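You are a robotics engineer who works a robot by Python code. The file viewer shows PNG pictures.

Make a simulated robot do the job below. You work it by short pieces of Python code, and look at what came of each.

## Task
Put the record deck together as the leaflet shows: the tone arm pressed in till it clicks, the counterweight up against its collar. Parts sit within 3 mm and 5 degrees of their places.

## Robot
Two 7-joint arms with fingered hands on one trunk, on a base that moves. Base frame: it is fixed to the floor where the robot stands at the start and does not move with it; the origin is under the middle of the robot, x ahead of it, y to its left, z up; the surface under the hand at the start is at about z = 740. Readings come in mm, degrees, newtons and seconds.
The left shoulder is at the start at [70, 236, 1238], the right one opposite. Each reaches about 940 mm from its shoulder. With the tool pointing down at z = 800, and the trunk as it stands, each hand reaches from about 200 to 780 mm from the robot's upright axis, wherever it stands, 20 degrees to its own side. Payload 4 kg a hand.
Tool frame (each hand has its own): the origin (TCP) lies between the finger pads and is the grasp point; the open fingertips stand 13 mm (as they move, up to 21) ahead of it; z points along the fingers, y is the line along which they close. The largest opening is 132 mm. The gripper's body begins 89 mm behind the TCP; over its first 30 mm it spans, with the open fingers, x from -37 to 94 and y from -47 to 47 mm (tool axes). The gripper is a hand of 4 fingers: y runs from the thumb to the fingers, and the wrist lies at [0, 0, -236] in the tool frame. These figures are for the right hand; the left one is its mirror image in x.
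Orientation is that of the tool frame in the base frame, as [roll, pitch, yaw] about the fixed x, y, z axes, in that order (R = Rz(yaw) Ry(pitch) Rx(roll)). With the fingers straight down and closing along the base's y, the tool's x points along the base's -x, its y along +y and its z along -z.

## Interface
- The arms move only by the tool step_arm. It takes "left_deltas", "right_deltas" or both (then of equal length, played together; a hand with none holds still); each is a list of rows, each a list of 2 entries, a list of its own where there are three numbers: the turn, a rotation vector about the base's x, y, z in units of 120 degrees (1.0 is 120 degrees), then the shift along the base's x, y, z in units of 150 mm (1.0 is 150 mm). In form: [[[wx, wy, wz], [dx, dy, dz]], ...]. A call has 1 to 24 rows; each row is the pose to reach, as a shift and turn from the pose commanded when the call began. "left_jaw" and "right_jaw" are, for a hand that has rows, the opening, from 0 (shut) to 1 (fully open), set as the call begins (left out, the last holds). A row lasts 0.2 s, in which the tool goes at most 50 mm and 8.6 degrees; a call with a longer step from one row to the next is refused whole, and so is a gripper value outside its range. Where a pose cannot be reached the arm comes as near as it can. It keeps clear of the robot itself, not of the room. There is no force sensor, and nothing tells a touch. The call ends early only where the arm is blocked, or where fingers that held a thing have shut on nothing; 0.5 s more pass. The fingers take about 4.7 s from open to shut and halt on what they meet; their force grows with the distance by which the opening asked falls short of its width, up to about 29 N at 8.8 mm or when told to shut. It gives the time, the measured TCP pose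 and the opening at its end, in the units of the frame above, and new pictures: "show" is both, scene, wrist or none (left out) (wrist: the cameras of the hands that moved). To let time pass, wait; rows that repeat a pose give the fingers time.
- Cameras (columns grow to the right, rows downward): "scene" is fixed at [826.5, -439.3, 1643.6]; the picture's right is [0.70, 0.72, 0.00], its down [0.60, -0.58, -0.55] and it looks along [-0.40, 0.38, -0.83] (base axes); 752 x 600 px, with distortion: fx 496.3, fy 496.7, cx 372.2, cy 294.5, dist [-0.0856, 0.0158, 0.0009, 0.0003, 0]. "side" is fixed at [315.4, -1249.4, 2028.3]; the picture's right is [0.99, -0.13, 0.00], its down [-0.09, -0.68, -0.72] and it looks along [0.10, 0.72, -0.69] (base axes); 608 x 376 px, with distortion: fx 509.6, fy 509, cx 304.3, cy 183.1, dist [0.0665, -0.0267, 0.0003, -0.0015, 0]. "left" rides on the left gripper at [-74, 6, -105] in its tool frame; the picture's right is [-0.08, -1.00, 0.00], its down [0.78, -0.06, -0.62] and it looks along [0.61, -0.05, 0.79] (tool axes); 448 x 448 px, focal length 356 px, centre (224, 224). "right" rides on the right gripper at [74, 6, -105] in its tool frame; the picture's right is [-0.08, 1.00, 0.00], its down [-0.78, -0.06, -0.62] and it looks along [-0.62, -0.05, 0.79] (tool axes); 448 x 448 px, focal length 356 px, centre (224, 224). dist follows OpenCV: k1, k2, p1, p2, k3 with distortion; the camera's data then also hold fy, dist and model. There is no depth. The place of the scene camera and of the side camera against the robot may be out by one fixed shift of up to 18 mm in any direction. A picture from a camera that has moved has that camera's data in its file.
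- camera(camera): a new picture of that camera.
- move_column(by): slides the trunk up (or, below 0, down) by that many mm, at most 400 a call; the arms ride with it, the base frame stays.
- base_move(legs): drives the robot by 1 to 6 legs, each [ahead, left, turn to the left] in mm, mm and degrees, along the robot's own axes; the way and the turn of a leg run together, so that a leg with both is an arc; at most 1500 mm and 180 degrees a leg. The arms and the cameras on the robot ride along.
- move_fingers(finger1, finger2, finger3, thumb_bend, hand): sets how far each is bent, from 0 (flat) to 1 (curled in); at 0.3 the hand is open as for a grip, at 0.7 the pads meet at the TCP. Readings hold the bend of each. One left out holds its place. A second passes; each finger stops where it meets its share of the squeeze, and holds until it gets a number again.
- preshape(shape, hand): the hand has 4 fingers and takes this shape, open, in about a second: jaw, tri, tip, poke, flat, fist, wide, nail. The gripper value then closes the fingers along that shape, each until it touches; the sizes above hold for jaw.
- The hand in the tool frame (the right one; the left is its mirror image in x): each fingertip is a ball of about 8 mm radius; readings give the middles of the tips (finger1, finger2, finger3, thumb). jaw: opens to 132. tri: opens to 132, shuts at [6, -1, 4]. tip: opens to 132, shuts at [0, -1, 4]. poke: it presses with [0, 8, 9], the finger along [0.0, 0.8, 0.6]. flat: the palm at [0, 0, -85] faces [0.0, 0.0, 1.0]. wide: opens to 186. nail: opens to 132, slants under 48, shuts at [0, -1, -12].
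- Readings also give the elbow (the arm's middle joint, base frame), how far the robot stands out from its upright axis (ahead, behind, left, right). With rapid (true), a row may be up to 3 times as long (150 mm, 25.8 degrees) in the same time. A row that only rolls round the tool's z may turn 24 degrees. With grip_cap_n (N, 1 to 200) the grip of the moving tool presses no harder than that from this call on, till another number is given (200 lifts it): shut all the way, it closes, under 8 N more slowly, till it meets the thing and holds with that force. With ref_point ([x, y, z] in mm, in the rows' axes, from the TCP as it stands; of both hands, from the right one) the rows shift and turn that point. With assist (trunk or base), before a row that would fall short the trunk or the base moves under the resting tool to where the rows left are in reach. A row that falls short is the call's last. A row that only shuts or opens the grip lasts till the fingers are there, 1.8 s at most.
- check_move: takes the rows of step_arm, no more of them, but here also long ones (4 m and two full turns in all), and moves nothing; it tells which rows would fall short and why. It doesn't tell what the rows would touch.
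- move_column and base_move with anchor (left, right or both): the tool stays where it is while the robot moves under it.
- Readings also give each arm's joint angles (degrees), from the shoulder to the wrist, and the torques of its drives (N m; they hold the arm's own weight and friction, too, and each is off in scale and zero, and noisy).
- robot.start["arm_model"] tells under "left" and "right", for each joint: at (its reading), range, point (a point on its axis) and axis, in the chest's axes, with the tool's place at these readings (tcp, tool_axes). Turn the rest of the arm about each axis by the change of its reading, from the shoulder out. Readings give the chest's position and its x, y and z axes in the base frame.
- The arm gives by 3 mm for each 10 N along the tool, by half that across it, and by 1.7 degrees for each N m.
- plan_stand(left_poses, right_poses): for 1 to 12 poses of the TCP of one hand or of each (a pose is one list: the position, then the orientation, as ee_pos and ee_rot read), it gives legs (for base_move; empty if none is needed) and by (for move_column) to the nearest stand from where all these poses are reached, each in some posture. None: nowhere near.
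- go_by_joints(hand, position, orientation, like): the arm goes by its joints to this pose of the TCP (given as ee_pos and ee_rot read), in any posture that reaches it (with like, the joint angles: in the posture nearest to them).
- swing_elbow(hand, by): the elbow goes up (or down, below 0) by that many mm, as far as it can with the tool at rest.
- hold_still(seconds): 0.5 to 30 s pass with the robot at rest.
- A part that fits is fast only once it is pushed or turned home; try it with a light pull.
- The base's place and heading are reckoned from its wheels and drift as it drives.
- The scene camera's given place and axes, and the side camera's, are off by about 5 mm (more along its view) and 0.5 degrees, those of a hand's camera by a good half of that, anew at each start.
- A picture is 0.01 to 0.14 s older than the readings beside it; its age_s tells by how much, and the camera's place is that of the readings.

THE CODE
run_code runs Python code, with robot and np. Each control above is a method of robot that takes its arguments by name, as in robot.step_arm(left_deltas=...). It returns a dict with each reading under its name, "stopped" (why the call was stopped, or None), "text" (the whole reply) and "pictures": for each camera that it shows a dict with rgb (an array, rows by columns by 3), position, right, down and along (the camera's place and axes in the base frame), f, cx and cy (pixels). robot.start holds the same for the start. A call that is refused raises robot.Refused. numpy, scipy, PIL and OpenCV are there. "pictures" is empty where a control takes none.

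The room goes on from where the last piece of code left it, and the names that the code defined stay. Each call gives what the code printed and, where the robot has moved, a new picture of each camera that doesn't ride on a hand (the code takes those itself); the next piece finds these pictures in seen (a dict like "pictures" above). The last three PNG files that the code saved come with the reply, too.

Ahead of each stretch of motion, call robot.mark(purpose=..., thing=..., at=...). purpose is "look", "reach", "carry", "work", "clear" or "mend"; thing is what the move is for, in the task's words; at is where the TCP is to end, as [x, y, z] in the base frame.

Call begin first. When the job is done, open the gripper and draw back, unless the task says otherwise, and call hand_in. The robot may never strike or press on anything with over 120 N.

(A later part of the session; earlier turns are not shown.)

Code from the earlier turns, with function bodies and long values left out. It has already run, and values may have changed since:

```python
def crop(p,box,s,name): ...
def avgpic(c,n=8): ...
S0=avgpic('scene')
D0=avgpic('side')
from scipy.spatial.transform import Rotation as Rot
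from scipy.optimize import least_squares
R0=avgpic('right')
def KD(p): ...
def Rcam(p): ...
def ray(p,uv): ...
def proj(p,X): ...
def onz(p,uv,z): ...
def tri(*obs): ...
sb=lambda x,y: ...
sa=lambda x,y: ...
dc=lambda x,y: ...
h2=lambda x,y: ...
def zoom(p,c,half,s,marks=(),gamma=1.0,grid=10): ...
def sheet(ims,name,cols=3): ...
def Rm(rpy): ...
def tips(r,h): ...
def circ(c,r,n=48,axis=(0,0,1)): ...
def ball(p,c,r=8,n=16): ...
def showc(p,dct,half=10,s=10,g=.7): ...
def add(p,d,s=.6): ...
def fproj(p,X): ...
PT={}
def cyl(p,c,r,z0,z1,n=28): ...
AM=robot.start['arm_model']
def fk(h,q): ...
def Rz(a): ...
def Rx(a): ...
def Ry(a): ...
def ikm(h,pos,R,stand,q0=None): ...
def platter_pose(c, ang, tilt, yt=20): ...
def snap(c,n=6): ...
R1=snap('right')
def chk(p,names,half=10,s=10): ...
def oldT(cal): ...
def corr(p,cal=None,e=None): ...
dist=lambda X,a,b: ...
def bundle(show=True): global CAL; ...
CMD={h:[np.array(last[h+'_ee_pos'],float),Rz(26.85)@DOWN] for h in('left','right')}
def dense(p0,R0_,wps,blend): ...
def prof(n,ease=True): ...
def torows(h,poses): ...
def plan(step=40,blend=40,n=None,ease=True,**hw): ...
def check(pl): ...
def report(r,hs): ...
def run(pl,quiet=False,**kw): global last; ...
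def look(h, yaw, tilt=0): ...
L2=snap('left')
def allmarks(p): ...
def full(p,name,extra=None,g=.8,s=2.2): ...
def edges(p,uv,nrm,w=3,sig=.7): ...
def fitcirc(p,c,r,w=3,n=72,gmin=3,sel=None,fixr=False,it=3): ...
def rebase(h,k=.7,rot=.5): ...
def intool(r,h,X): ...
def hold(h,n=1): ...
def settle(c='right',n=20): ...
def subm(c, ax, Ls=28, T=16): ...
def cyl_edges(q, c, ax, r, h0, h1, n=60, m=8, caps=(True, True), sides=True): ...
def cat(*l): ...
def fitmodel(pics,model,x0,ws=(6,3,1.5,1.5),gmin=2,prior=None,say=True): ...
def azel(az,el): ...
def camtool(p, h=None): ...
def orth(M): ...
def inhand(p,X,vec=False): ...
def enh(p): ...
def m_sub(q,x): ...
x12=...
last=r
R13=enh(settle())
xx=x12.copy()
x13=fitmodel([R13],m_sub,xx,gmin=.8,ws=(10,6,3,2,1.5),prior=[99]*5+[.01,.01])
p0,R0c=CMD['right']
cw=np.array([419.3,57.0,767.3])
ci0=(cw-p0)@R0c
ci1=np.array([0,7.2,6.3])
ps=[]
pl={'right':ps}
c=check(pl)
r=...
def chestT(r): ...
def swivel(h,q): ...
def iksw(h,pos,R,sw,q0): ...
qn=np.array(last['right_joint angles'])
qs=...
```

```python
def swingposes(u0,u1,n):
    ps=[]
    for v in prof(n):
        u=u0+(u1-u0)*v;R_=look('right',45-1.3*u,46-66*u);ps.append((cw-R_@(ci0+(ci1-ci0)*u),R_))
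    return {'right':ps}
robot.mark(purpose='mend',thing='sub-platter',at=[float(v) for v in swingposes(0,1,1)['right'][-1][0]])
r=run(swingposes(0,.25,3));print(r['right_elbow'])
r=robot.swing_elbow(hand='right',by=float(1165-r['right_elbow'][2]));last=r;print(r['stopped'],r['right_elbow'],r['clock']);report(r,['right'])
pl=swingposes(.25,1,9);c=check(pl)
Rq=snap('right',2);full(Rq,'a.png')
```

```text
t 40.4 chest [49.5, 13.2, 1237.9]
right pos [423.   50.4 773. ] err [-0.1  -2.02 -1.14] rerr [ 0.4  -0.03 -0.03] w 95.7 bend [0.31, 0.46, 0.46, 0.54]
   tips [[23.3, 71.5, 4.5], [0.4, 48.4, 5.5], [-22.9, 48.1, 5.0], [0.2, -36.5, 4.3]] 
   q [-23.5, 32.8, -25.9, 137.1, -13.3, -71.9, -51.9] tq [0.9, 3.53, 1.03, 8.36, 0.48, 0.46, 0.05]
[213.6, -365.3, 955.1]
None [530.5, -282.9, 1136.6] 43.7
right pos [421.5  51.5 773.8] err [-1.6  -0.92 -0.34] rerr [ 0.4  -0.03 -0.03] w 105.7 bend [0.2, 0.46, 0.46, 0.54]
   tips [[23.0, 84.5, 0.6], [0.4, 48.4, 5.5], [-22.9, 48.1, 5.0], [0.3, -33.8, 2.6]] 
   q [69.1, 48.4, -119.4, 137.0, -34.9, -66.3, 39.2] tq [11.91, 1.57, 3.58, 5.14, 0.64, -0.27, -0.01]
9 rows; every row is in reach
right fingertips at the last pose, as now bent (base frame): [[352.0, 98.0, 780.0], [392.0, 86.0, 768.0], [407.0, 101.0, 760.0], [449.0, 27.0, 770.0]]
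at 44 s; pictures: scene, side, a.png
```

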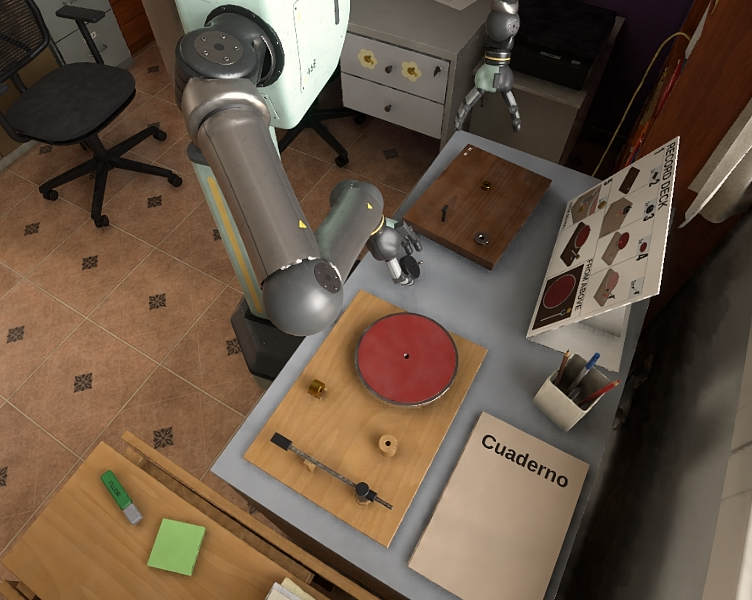

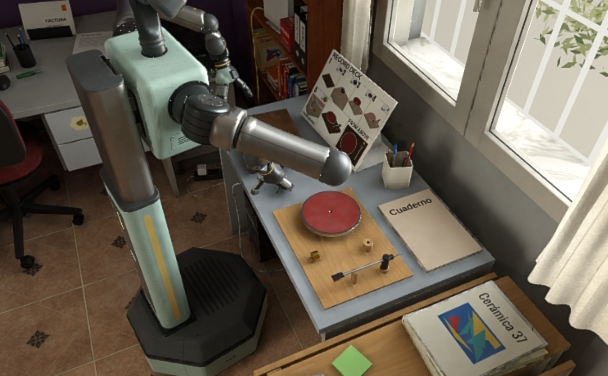

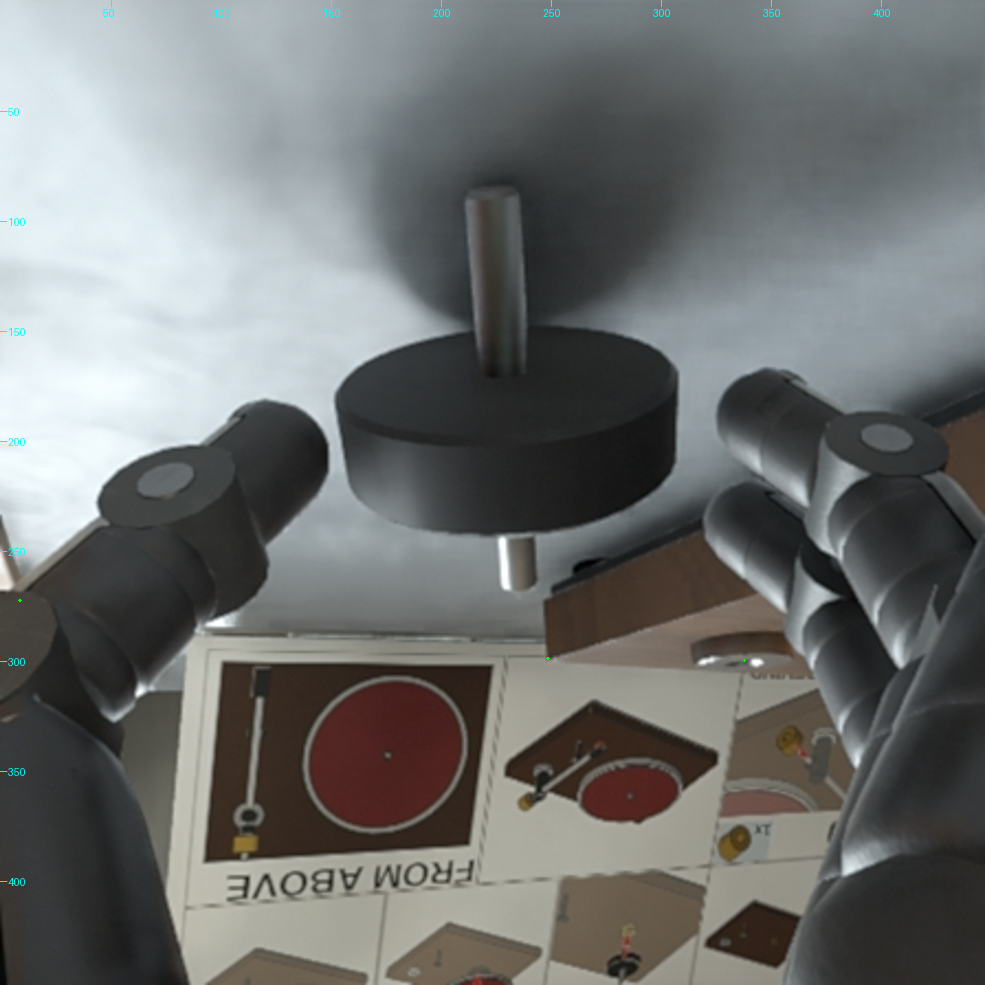

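```python
ci1=np.array([0,8.3,6.0]);pl=swingposes(.25,1,9)
r=run(pl);print(r['right_elbow'])
def m_top(q,x):
    ax=azel(x[3],x[4]);return cat(cyl_edges(q,x[:3],ax,27.5,-6.7,6.7,caps=(True,False)),cyl_edges(q,x[:3],ax,26.3,6.7,8,caps=(False,True),sides=False),cyl_edges(q,x[:3],ax,3.35,8,32,m=12,caps=(False,False)))
R14=enh(snap('right',3));L14=enh(snap('left',3));S14=enh(snap('scene',3))
x14=fitmodel([R14],m_top,np.r_[cw,43.7,40.6],gmin=.8,ws=(6,3,2,1.5));print(inhand(R14,x14[:3]),inhand(R14,azel(*x14[3:5]),True))
full(R14,'a.png',m_top(corr(R14),x14)[0],g=.6)
```

```text
t 46.5 chest [49.5, 15.0, 1236.4]
right pos [426.5  50.6 771.4] err [-0.02 -1.82 -1.54] rerr [-0.14  0.01  0.13] w 105.7 bend [0.2, 0.46, 0.46, 0.54]
   tips [[23.0, 84.5, 0.6], [0.4, 48.4, 5.5], [-22.9, 48.1, 5.0], [0.3, -33.8, 2.6]] 
   q [87.3, 23.0, -118.3, 105.9, -71.1, 7.8, 64.2] tq [17.06, -0.08, 5.63, 1.15, -0.1, 0.25, -0.14]
[559.6, -115.8, 1200.7]
fit [419.26  56.61 767.98  44.46  41.05] n [153] med 0.13
[-0.62  8.66  4.38] [-0.48  0.   -0.88]
at 46 s; pictures: scene, side, a.png
```

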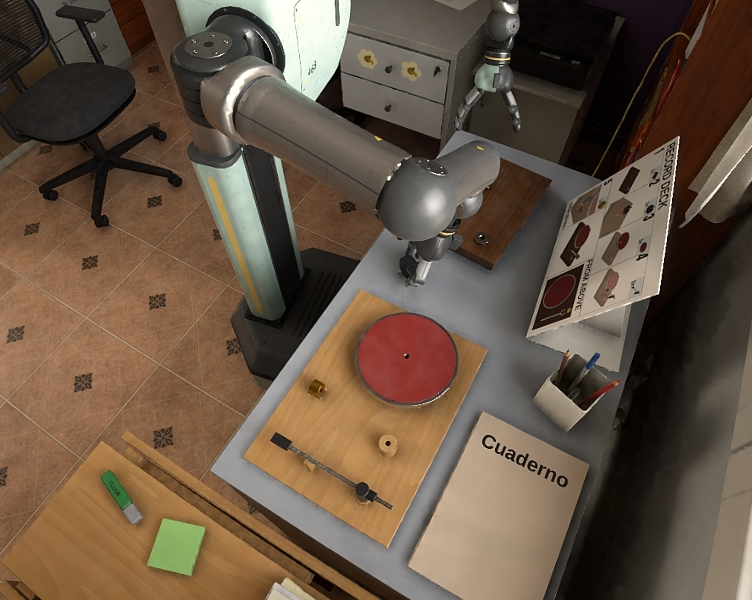

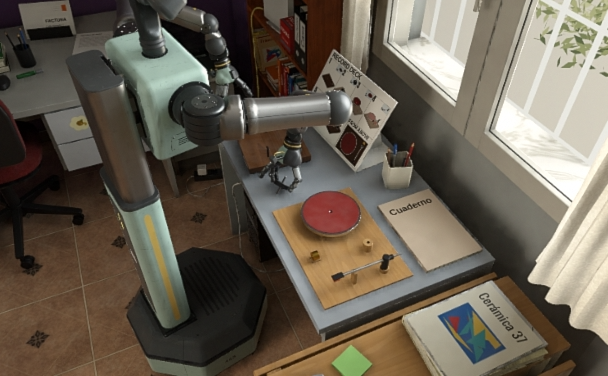

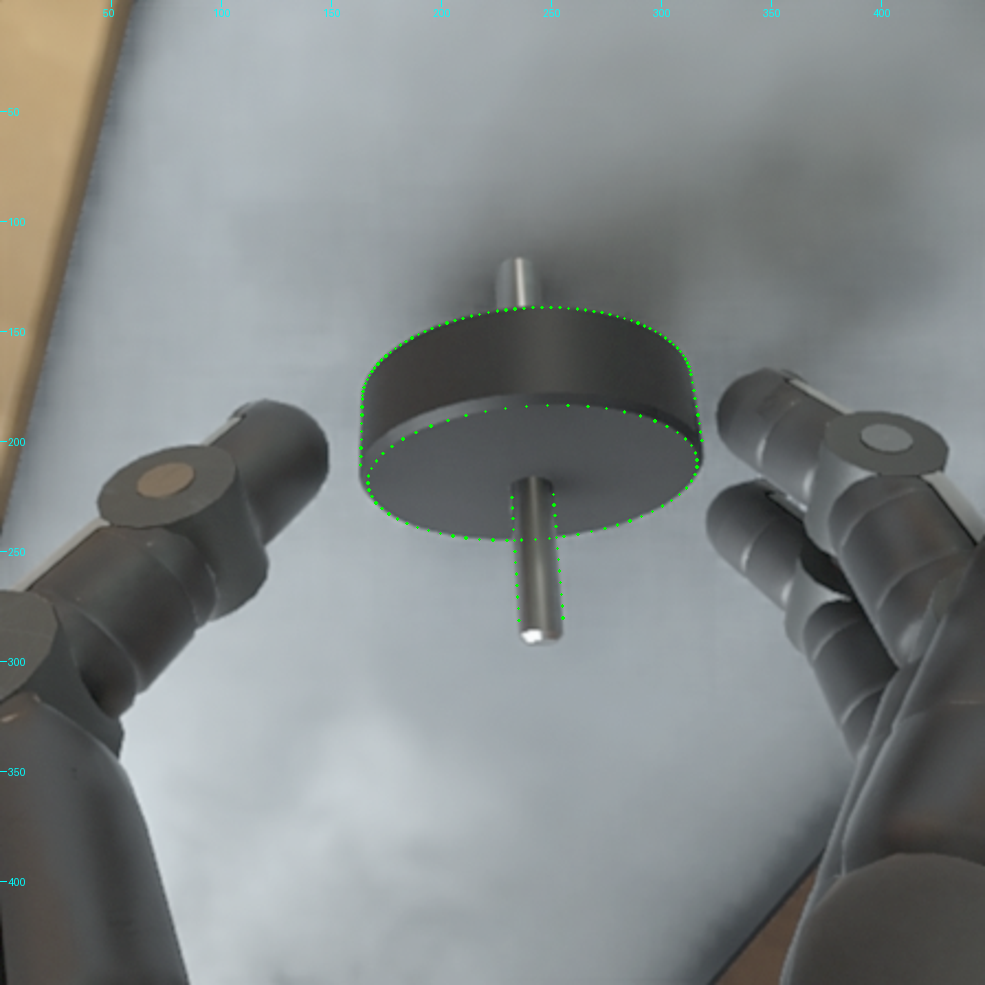

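```python
r=robot.move_fingers(hand='right',finger2=.7,thumb_bend=.7);last=r;report(r,['right'])
R15=enh(settle());x15=fitmodel([R15],m_top,x14+np.r_[CMD['right'][1][:,1]*2,0,0],gmin=.8,ws=(10,6,3,2,1.5))
ci=inhand(R15,x15[:3]);ai=inhand(R15,azel(*x15[3:5]),True)
T=np.array(last['right_fingertips']);axial=(T[[1,3]]-ci)@ai;print(ci,ai,axial)
full(R15,'a.png',m_top(corr(R15),x15)[0],g=.6)
```

```text
right pos [426.8  50.4 771.8] err [ 0.28 -2.02 -1.14] rerr [-0.14  0.01  0.03] w 96.3 bend [0.2, 0.47, 0.46, 0.63]
   tips [[23.0, 84.5, 0.6], [-0.3, 44.6, 7.7], [-22.9, 48.1, 5.0], [-0.1, -23.6, 4.9]] 
   q [87.4, 23.0, -118.2, 105.9, -71.1, 7.8, 64.2] tq [17.39, -0.97, 5.93, 1.18, 0.0, 0.4, -0.05]
fit [417.8   57.8  768.1   46.36  41.27] n [149] med 0.14
[-0.4  10.93  4.77] [-0.48  0.03 -0.88] [-1.64 -1.26]
at 48 s; pictures: scene, side, a.png
```

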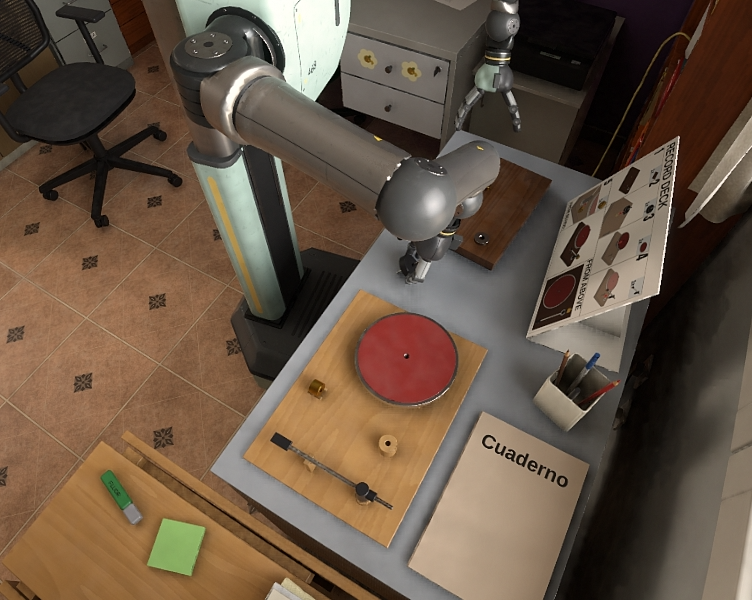

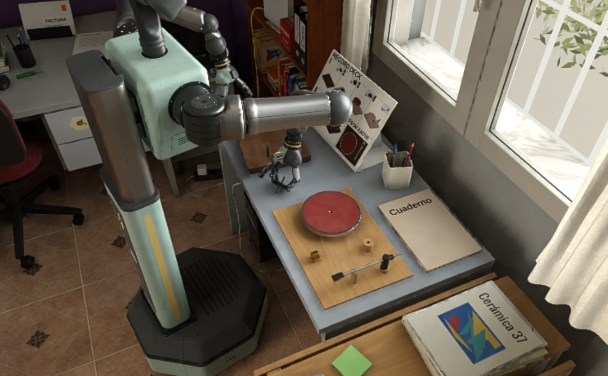

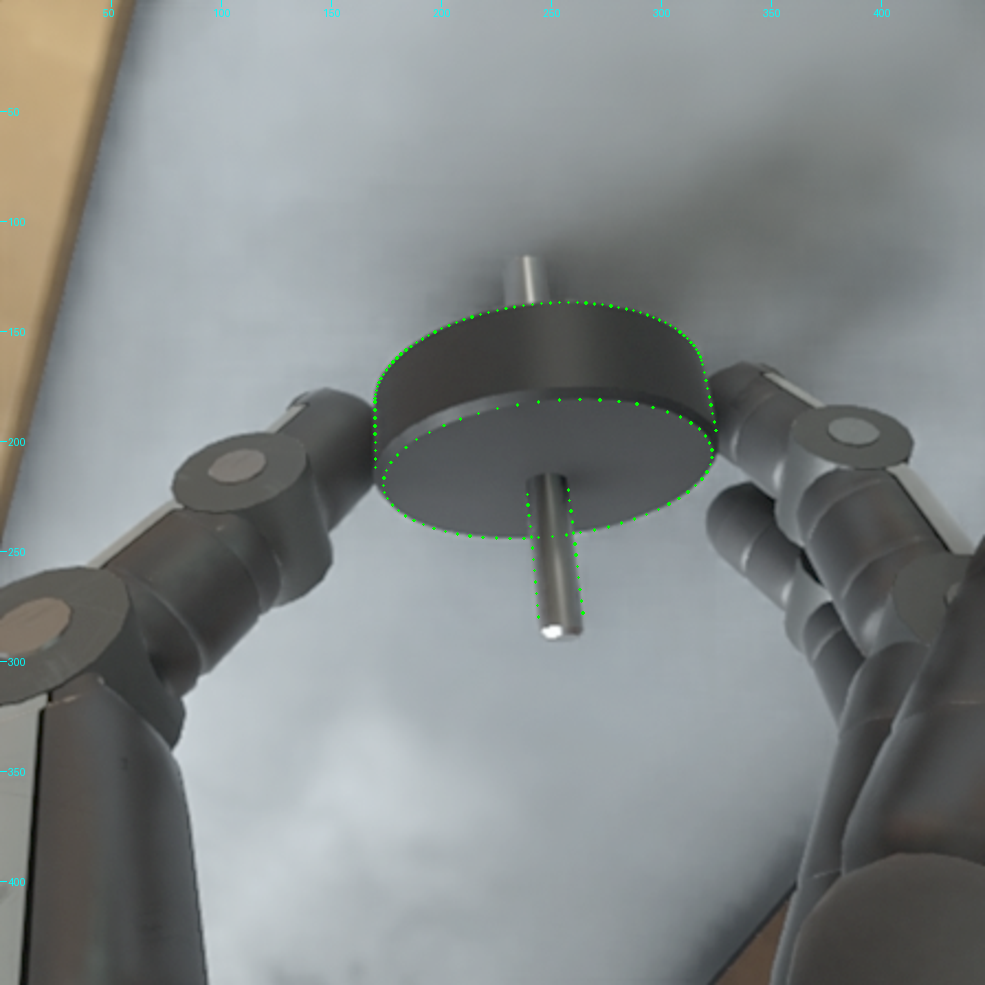

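```python
def align(R,ai,target=(0,0,1)):
    a=R@ai;a/=np.linalg.norm(a);t=np.array(target,float);v=np.cross(a,t);s=np.linalg.norm(v)
    return Rot.from_rotvec(v/s*np.arctan2(s,a@t)).as_matrix()@R if s>1e-9 else R
rebase('right',.6,0)
b=PT['bear'].copy();Ri=align(look('right',52,29),ai);p0,R0c=CMD['right']
Rm1=look('right',45,-5);Rm2=look('right',50,22)
pl=plan(step=32,blend=35,right=[(np.array([420,75,872])-Rm1@ci,Rm1),(np.array([398,290,872])-Rm2@ci,Rm2),(np.r_[b[:2],836]-Ri@ci,Ri)])
c=check(pl)
if 'every row is in reach' in c['text']:
    robot.mark(purpose='carry',thing='sub-platter',at=[float(v) for v in np.r_[b[:2],794]-Ri@ci])
    r=run(pl);print(r['right_elbow'])
    R16=enh(snap('right',3));L16=enh(snap('left',3));S16=enh(snap('scene',3))
    full(R16,'a.png');full(L16,'b.png')
```

```text
16 rows; every row is in reach
right fingertips at the last pose, as now bent (base frame): [[316.0, 392.0, 830.0], [362.0, 386.0, 834.0], [371.0, 402.0, 848.0], [415.0, 342.0, 835.0]]
t 51.6 chest [49.2, 15.0, 1235.7]
right pos [395.8 356.1 840.3] err [1.15 1.4  0.62] rerr [0.24 0.03 0.01] w 93.8 bend [0.2, 0.46, 0.46, 0.64]
   tips [[23.0, 84.5, 0.6], [0.0, 46.8, 7.4], [-22.9, 48.1, 5.0], [0.6, -22.1, 5.0]] 
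   q [92.5, -6.1, -113.3, 100.6, -59.3, -29.8, 79.1] tq [17.33, 0.24, 7.03, 0.04, 0.46, -0.59, -0.05]
[490.7, 46.6, 1239.9]
at 52 s; pictures: scene, side, a.png, b.png
```

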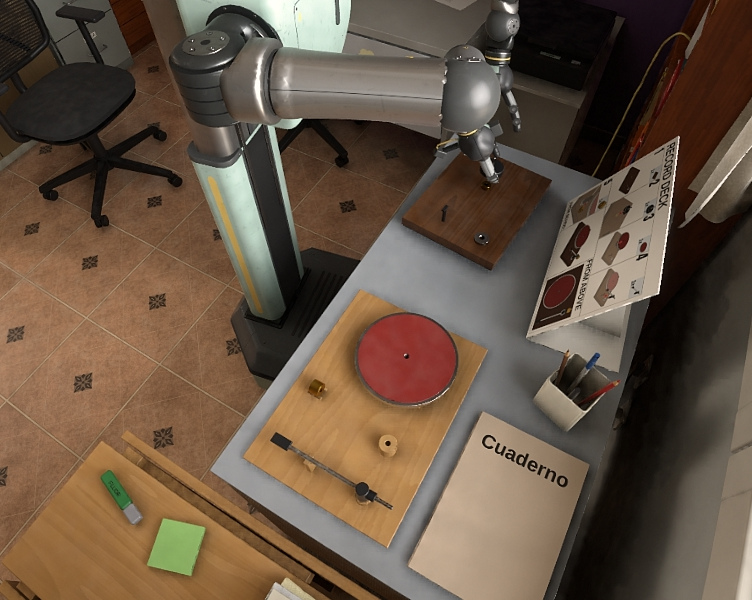

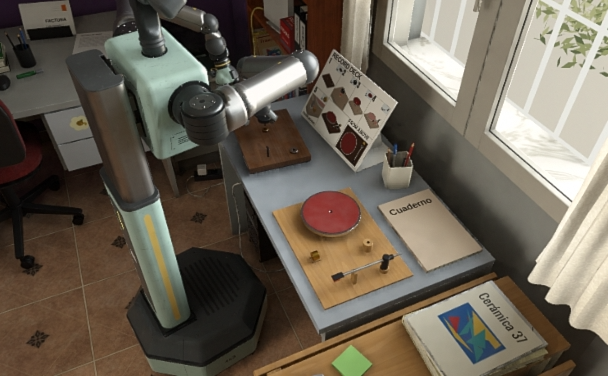

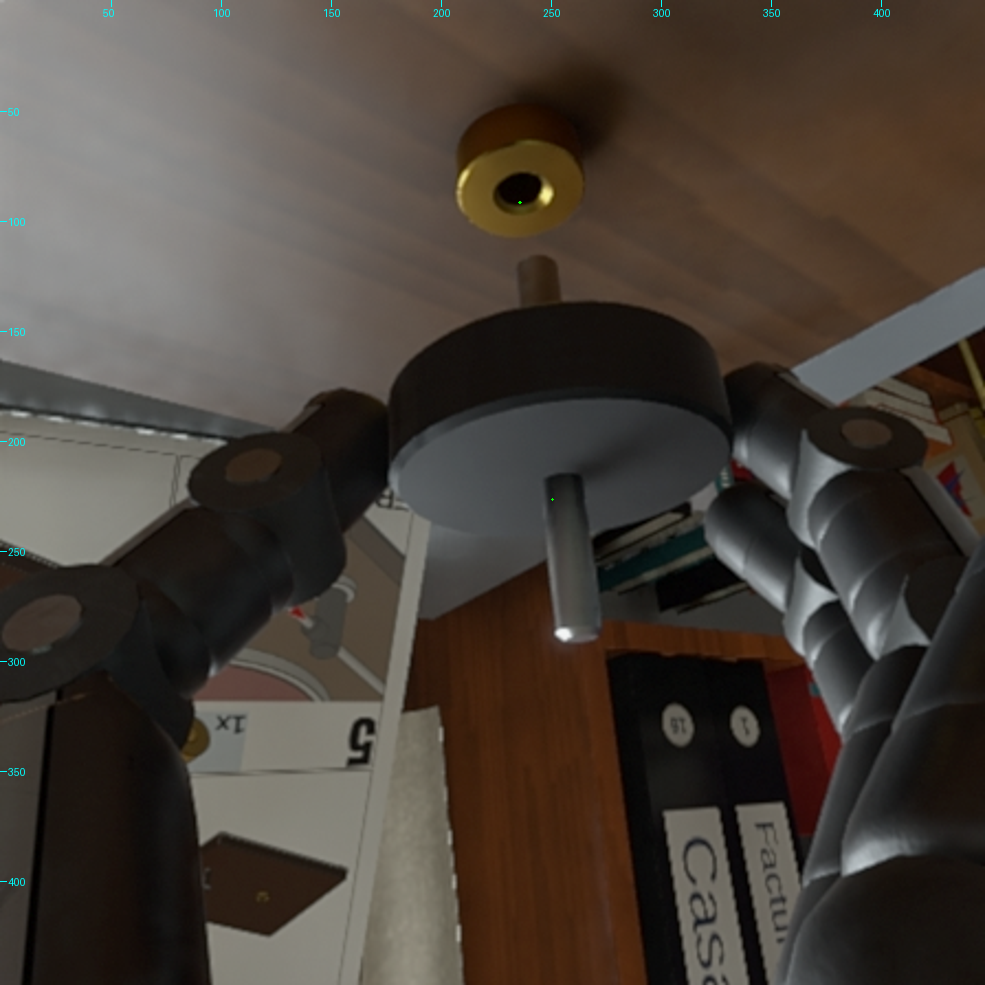

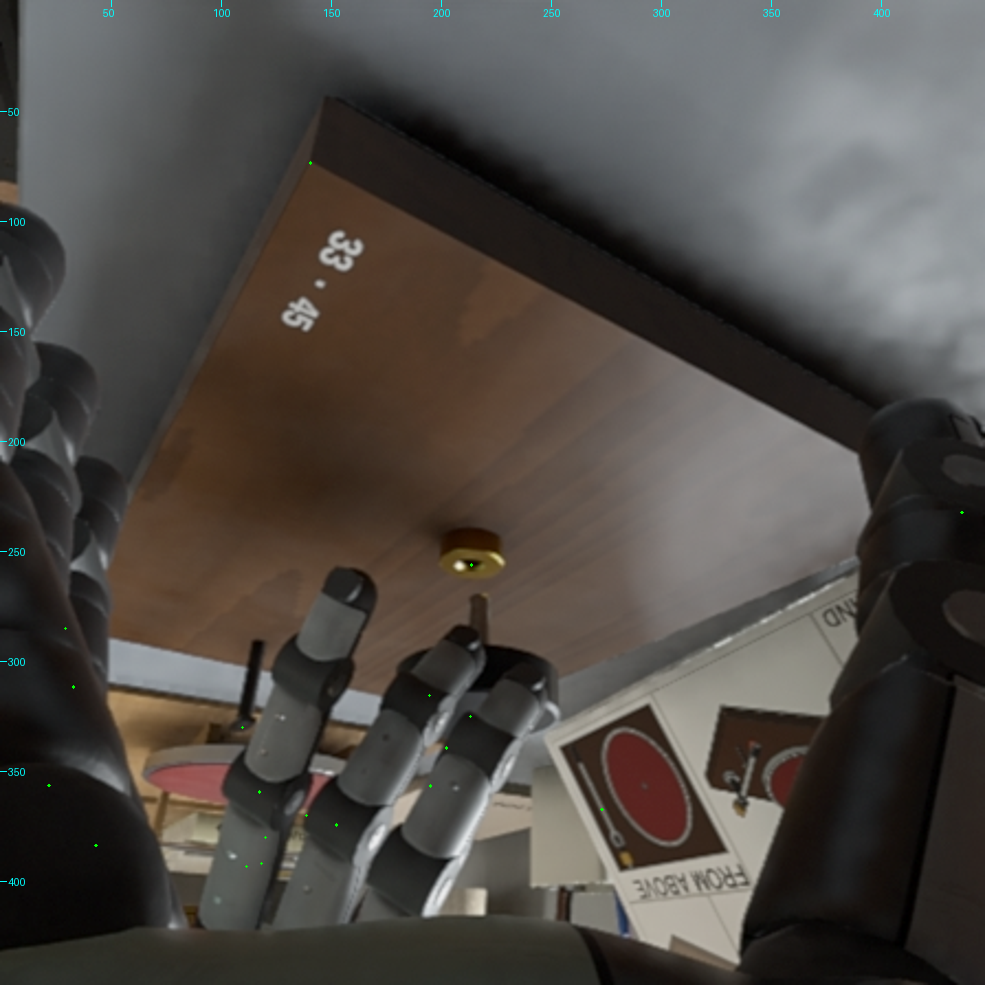

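```python
def slope(x): a=np.array([x[0]/100,x[1]/100,1.]);return a/np.linalg.norm(a)
def m_up(q,x):
    ax=slope(x[3:5]);return cat(cyl_edges(q,x[:3],ax,27.5,-6.7,6.7,caps=(True,False)),cyl_edges(q,x[:3],ax,26.3,6.7,8,caps=(False,True),sides=False),cyl_edges(q,x[:3],ax,3.35,8,32,m=12,caps=(False,False)),cyl_edges(q,x[:3],ax,3.9,-34,-24,m=8,caps=(False,False)))
def m_boss(q,x): return cat(cyl_edges(q,np.r_[x[:2],785],np.array([0,0,1.]),x[2],-9,-.5,caps=(False,True)),cyl_edges(q,np.r_[x[:2],785],np.array([0,0,1.]),x[3],-9,0,n=30,caps=(False,True),sides=False))
t,Rt=camtool(R16)
x16=fitmodel([R16],m_up,np.r_[t+Rt@(ci+[0,2,0]),0,0],gmin=.8)
bR=fitmodel([R16],m_boss,np.r_[onz(corr(R16),(235.8,86.5),785)[:2],11.5,5.2],gmin=1.5,ws=(4,2,1.5))
bL=fitmodel([L16],m_boss,np.r_[b[:2],11.5,5.2],gmin=1.5,ws=(2,1.5))
def m_shaft(q,x): return cyl_edges(q,np.r_[x[:2],802],np.array([0,0,1.]),x[2],0,14,m=12,caps=(False,False))
sL=fitmodel([L16],m_shaft,np.r_[x16[:2]+[1,1],3.9],gmin=1.5,ws=(3,2,1.5),prior=[5,5,1])
def lateral(p,A,B):
    o=corr(p)['position'][:2];d=np.array(B[:2])-o;d/=np.linalg.norm(d);n=np.array([-d[1],d[0]]);return n,(np.array(A[:2])-B[:2])@n
tipR=x16[:3]-35.5*slope(x16[3:5]);print(tipR)
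n1,e1=lateral(R16,tipR,bR[:2]);n2,e2=lateral(L16,sL,bL[:2]);err=np.linalg.solve([n1,n2],[e1,e2]);print(n1,e1,n2,e2,err)
print(inhand(R16,x16[:3]),inhand(R16,slope(x16[3:5]),True),t-last['right_ee_pos'])
q=corr(R16);ql=corr(L16)
sheet([zoom(R16,(250,170),130,2.6,fproj(q,cat(m_up(q,x16),m_boss(q,bR))[0]),.6,20),zoom(L16,(215,275),42,8,fproj(ql,cat(m_shaft(ql,sL),m_boss(ql,bL))[0]),.6)],'a.png',2)
```

```text
fit [386.78 365.64 835.19  -0.36   0.5 ] n [163] med 0.24
fit [386.22 362.08  11.93   5.13] n [89] med 0.25
fit [388.22 363.69  12.12   4.95] n [78] med 0.28
fit [386.85 366.64   5.39] n [17] med 0.15
[386.91 365.47 799.69]
[-0.82  0.58] 1.3901599625006738 [0.75 0.66] 0.9240449448693127 [-0.4   1.85]
[-0.5  13.39  4.76] [-0.48  0.04 -0.88] [-0.03 -0.89 -1.58]
at 52 s; pictures: a.png
```

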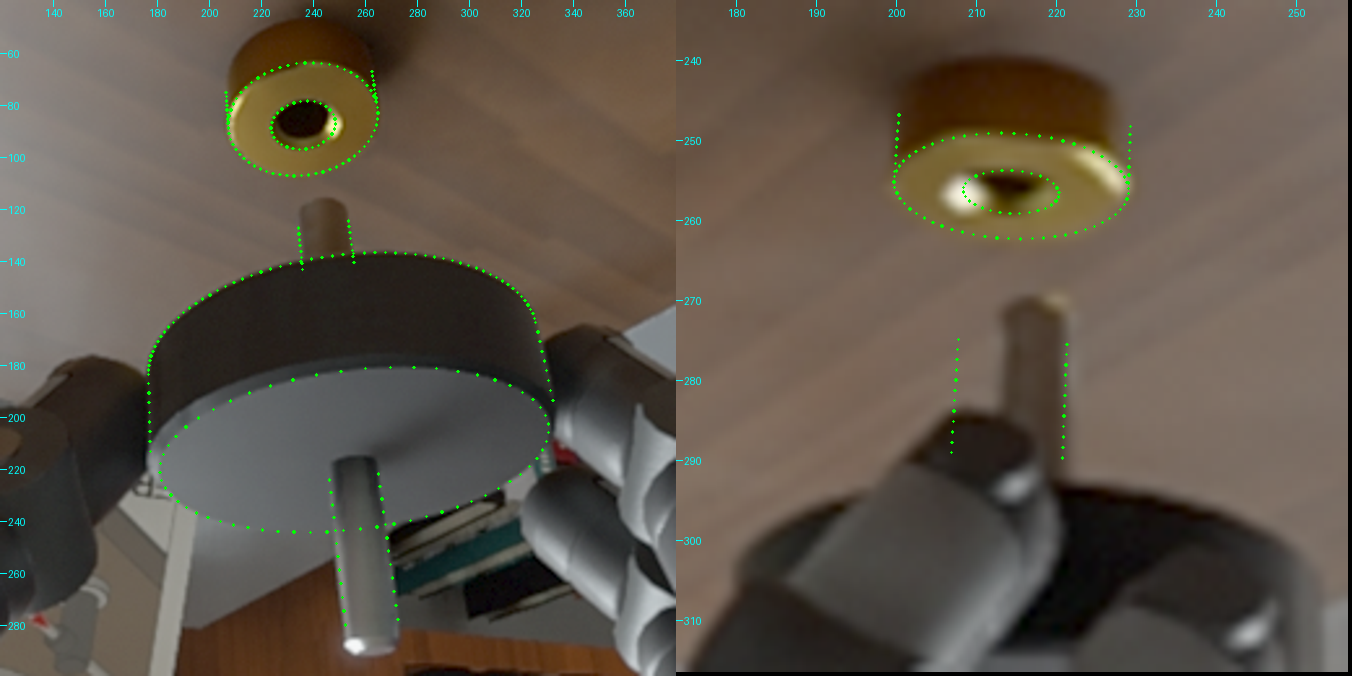

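```python
n2,e2=lateral(L16,onz(ql,(217.4,275),804),bL[:2]);err=np.linalg.solve([n1,n2],[e1,(e2+2.77)/2]);print(e2,err)
p0,R0c=CMD['right']
r=run(plan(n=3,right=[(p0+np.r_[-err,-12],R0c)]))
R17=enh(snap('right',3));L17=enh(snap('left',3));t,Rt=camtool(R17);q=corr(R17);ql=corr(L17)
x17=fitmodel([R17],m_up,np.r_[t+Rt@inhand(R16,x16[:3]),0,0],gmin=.8)
bR=fitmodel([R17],m_boss,bR,gmin=1.5,ws=(4,2,1.5));bL=fitmodel([L17],m_boss,bL,gmin=1.5,ws=(2,1.5))
tipR=x17[:3]-35.5*slope(x17[3:5]);print(tipR,tipR[:2]-bR[:2],lateral(R17,tipR,bR[:2]),inhand(R17,x17[:3]))
axl=lambda c:np.array([[c[0],c[1],z] for z in range(785,815,2)])
sheet([zoom(R17,(243,125),42,8,fproj(q,np.vstack([m_boss(q,bR)[0],axl(bR)])),.6,20),zoom(L17,(215,265),28,12,fproj(ql,np.vstack([m_boss(ql,bL)[0],axl(bL)])),.6)],'a.png',2)
```

```text
3.1122665174327304 [0.8  3.54]
t 52.7 chest [49.1, 15.1, 1235.7]
right pos [394.6 353.2 826.9] err [ 0.75  2.04 -0.78] rerr [0.24 0.03 0.01] w 93.8 bend [0.2, 0.46, 0.46, 0.64]
   tips [[23.0, 84.5, 0.6], [0.0, 46.8, 7.4], [-22.9, 48.1, 5.0], [0.6, -22.1, 5.0]] 
   q [91.1, -6.3, -114.5, 100.3, -58.3, -31.2, 78.7] tq [17.01, -0.22, 6.88, -0.01, 0.45, -0.64, 0.05]
fit [384.23 362.71 823.86  -0.14   0.53] n [159] med 0.22
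fit [387.44 364.34  12.2    5.26] n [94] med 0.32
fit [387.6  364.23  12.04   4.75] n [87] med 0.23
[384.28 362.52 788.36] [-3.16 -1.82] (array([-0.82,  0.58]), np.float64(1.5348382430211276)) [-0.49 13.37  4.85]
at 53 s; pictures: scene, side, a.png
```

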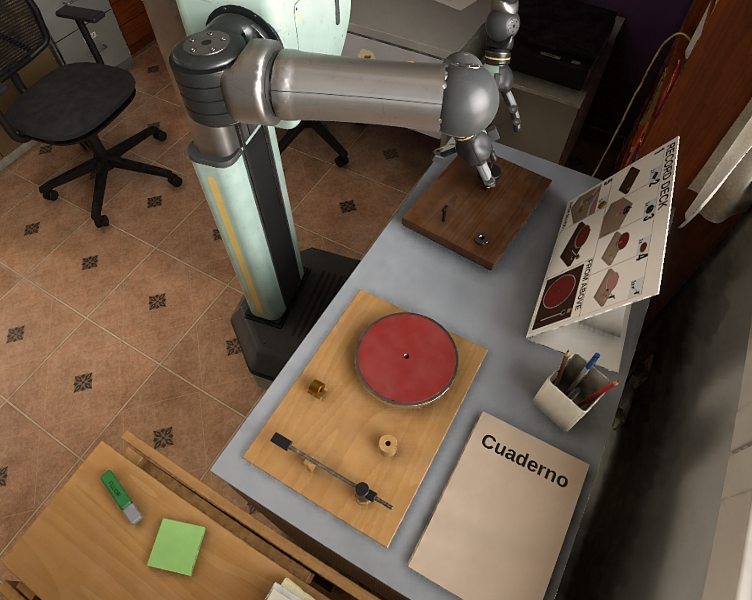

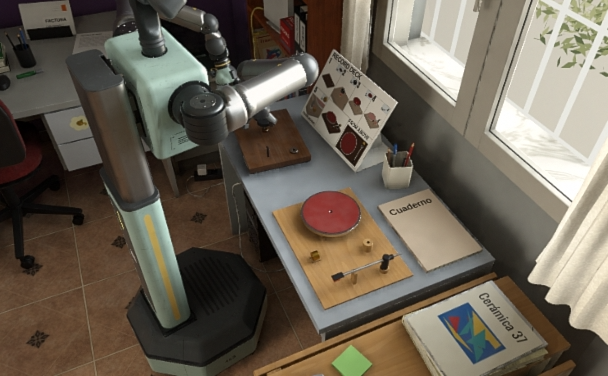

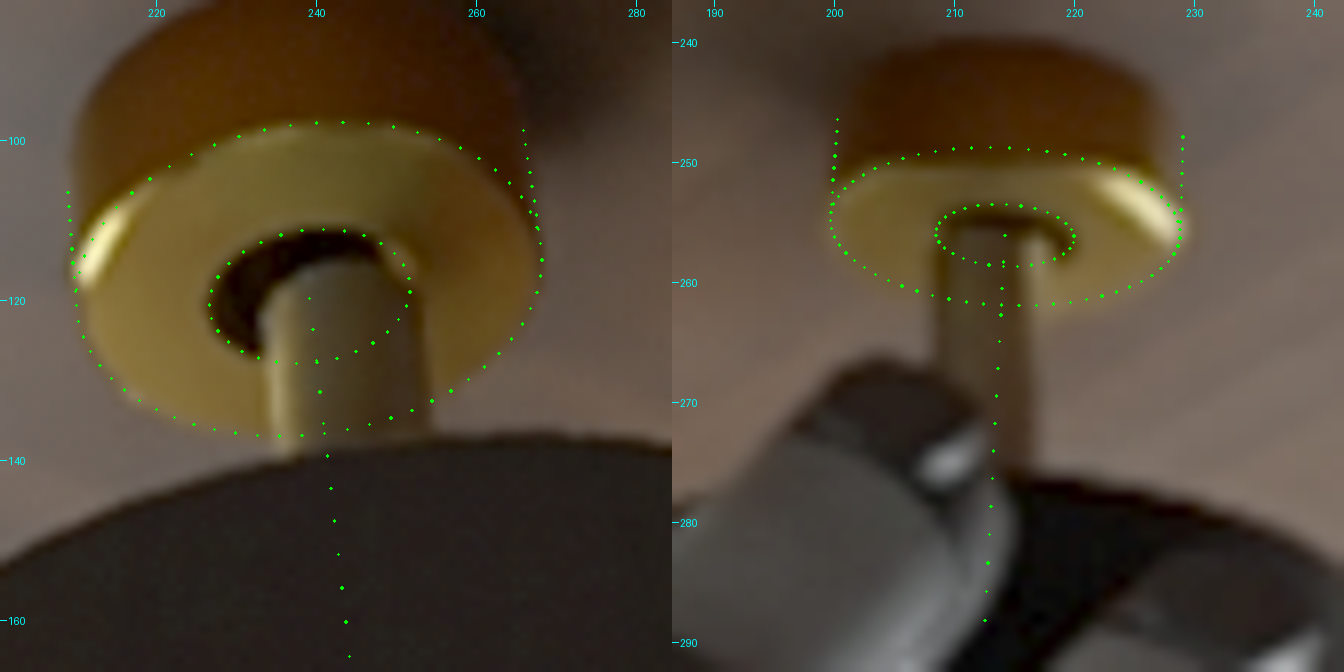

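```python
p0,R0c=CMD['right'];d=np.array([1.5,-.4,0])
r=run({'right':[(p0+d+[0,0,z],R0c) for z in (0,-1,-3,-6)]})
R18=enh(snap('right',3));L18=enh(snap('left',3));t,Rt=camtool(R18);q=corr(R18);ql=corr(L18)
x18=fitmodel([R18],m_up,np.r_[t+Rt@inhand(R17,x17[:3]),0,0],gmin=.8);dh=inhand(R18,x18[:3])-inhand(R17,x17[:3]);print(dh)
if np.abs(dh).max()<1.2 and np.abs(x18[3:5]).max()<3:
    r=run(plan(n=4,right=[(p0+d+[0,0,-27],R0c)]))
    R18=enh(snap('right',3));L18=enh(snap('left',3));t,Rt=camtool(R18);q=corr(R18);ql=corr(L18)
    x18=fitmodel([R18],m_up,np.r_[t+Rt@inhand(R17,x17[:3]),0,0],gmin=.8);print(inhand(R18,x18[:3]))
sheet([zoom(R18,(250,190),130,2.6,(),.6,20),zoom(L18,(215,265),56,6,(),.6)],'a.png',2)
```

```text
t 53.8 chest [49.2, 15.1, 1235.7]
right pos [395.5 350.7 821.5] err [ 0.15 -0.06 -0.18] rerr [0.24 0.03 0.01] w 93.8 bend [0.2, 0.46, 0.46, 0.64]
   tips [[23.0, 84.5, 0.6], [0.0, 46.8, 7.4], [-22.9, 48.1, 5.0], [0.6, -22.1, 5.0]] 
   q [90.6, -6.0, -115.0, 100.1, -57.7, -31.7, 78.1] tq [17.0, -0.33, 6.71, 0.65, 0.44, -0.63, 0.05]
fit [386.04 361.13 817.54  -0.92  -0.66] n [155] med 0.20
[-0.06  0.14  0.03]
t 55.1 chest [49.1, 15.0, 1235.7]
right pos [395.4 352.5 799.9] err [ 0.05  1.74 -0.78] rerr [0.24 0.03 0.01] w 93.8 bend [0.2, 0.46, 0.46, 0.64]
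   tips [[23.0, 84.5, 0.6], [0.0, 46.8, 7.4], [-22.9, 48.1, 5.0], [0.6, -22.1, 5.0]] 
   q [88.2, -6.6, -116.8, 97.8, -55.3, -33.0, 75.9] tq [17.93, -0.9, 6.98, 0.62, 0.56, -0.63, -0.01]
fit [385.26 360.61 797.21   1.34   2.88] n [156] med 0.31
[ 0.22 13.38  3.96]
at 55 s; pictures: scene, side, a.png
```

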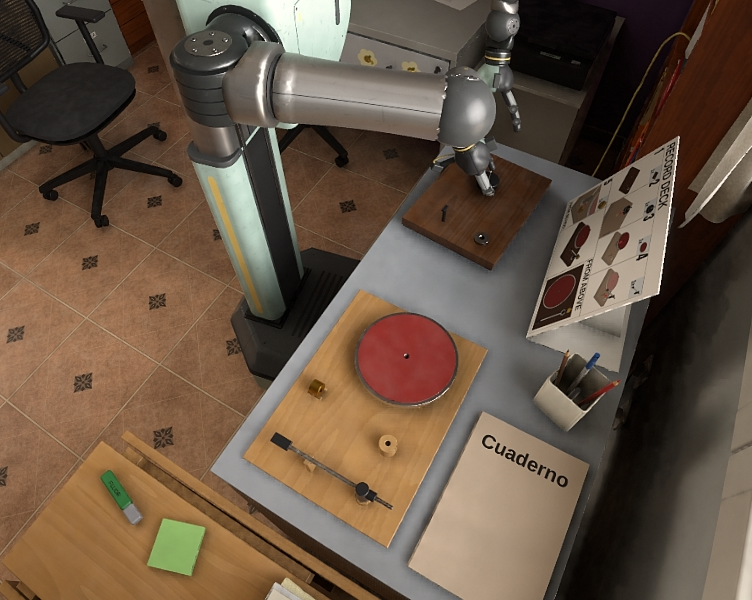

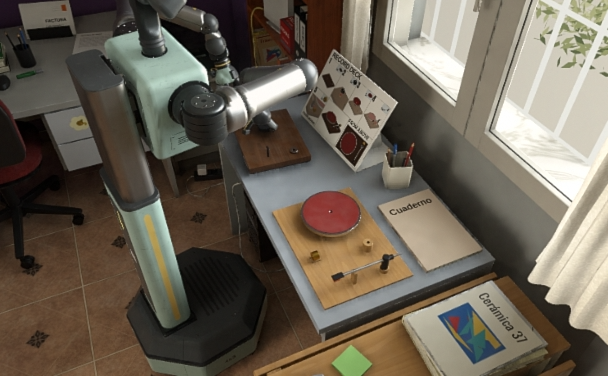

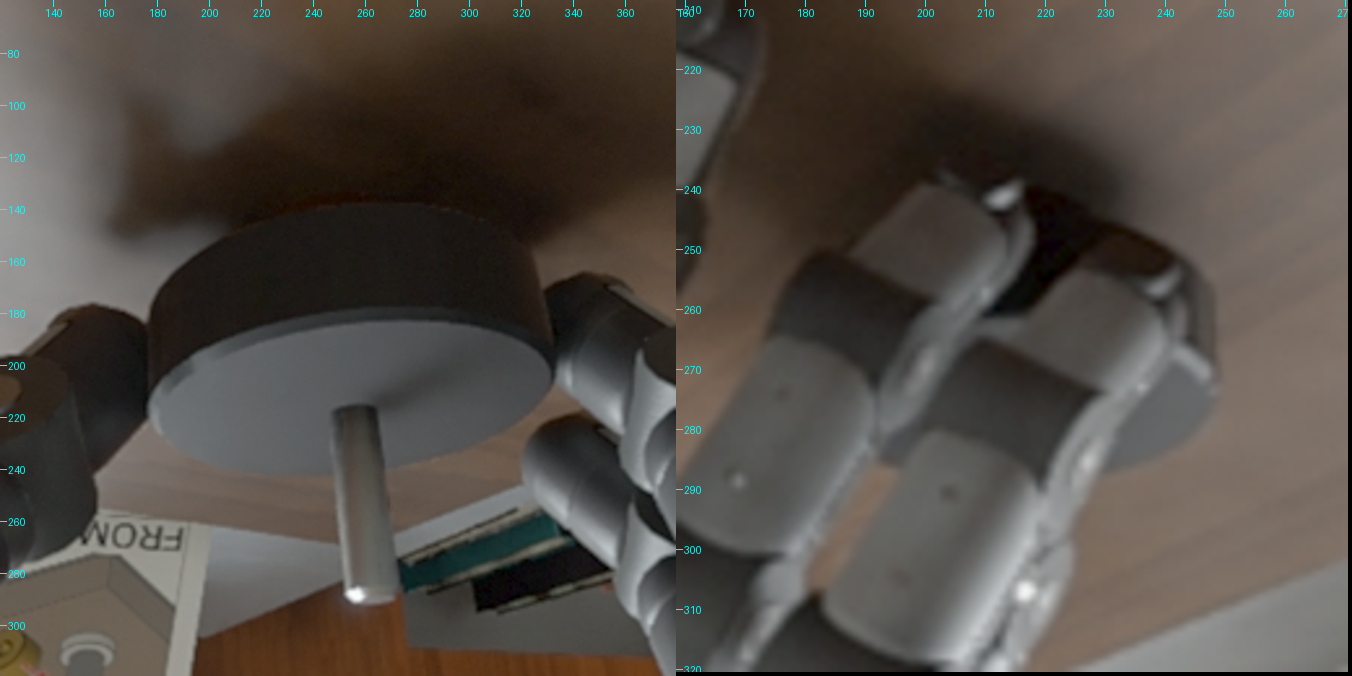

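```python
p0,R0c=CMD['right']
robot.mark(purpose='clear',thing='sub-platter',at=[float(v) for v in p0+[0,-15,65]])
r=run(hold('right'),right_jaw=.8,quiet=True)
R19=enh(snap('right',3));t,Rt=camtool(R19)
x19=fitmodel([R19],m_up,np.r_[x18[:3]-[0,0,2.5],0,0],gmin=.8,ws=(10,6,3,2,1.5));print(inhand(R19,x19[:3]),(inhand(R19,x19[:3])-inhand(R18,x18[:3]))@R0c.T)
report(r,['right'])
q=corr(L2);rails=onz(q,[(161.2,339.1),(97.6,329.2)],747);d=rails[:,:2]-PT['ph'][:2];print(rails,np.linalg.norm(d,axis=1),np.degrees(np.arctan2(d[:,1],d[:,0])),d@Rz(16)[:2,:2])
for p,uv in((D0,(322.5,240.5)),(S0,(419,407.5))):
    d=onz(corr(p),uv,747)[:2]-PT['ph'][:2];print(np.linalg.norm(d),np.degrees(np.arctan2(d[1],d[0])),d@Rz(16)[:2,:2])
full(R19,'a.png',m_up(corr(R19),x19)[0],g=.6)
def m_pl(q,x): # centre of the mat's top, slopes, mat radius, mat thickness, rim thickness
    ax=slope(x[3:5]);return cat(cyl_edges(q,x[:3],ax,100,-x[6]-x[7],-x[6],n=90,m=2),cyl_edges(q,x[:3],ax,x[5],-x[6],0,n=90,caps=(False,True),sides=False))
xp=fitmodel([R0,R1,S0,D0,L2],m_pl,np.r_[PT['ph'],0,0,94,1.5,13],ws=(2,1.5,1.5),gmin=3,prior=[9,9,9,.01,.01,9,9,9])
zoom(L2,(118,352),(60,25),10,fproj(corr(L2),m_pl(corr(L2),xp)[0]),.7).save('b.png')
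```

```text
fit [385.55 360.78 795.05  -0.6    0.02] n [158] med 0.22
[ 1.18 13.67  6.04] [-0.18  0.33 -2.28]
right pos [395.8 352.3 800. ] err [ 0.45  1.54 -0.68] rerr [0.24 0.03 0.01] w 113.3 bend [0.3, 0.38, 0.38, 0.36]
   tips [[23.1, 73.6, 4.6], [-0.7, 60.6, 5.6], [-23.8, 61.2, 4.9], [0.4, -61.5, 3.9]] 
   q [88.2, -6.5, -116.8, 97.8, -55.2, -33.0, 75.9] tq [16.83, -1.71, 6.39, 0.21, 0.35, -0.47, -0.08]
[[613.15 -35.58 747.  ]
 [496.31 -68.93 747.  ]] [85.87 82.05] [ 58.35 151.02] [[ 63.46  57.85]
 [-58.05  58.  ]]
101.07925821848829 -113.8954094791989 [-64.83 -77.55]
93.69638892874305 -29.960009778768473 [ 65.13 -67.35]
fit [ 568.21 -108.84  782.05    0.      0.01   93.9     1.24   12.11] n [208, 103, 217, 214, 241] med 0.34
at 59 s; pictures: scene, side, a.png, b.png
```

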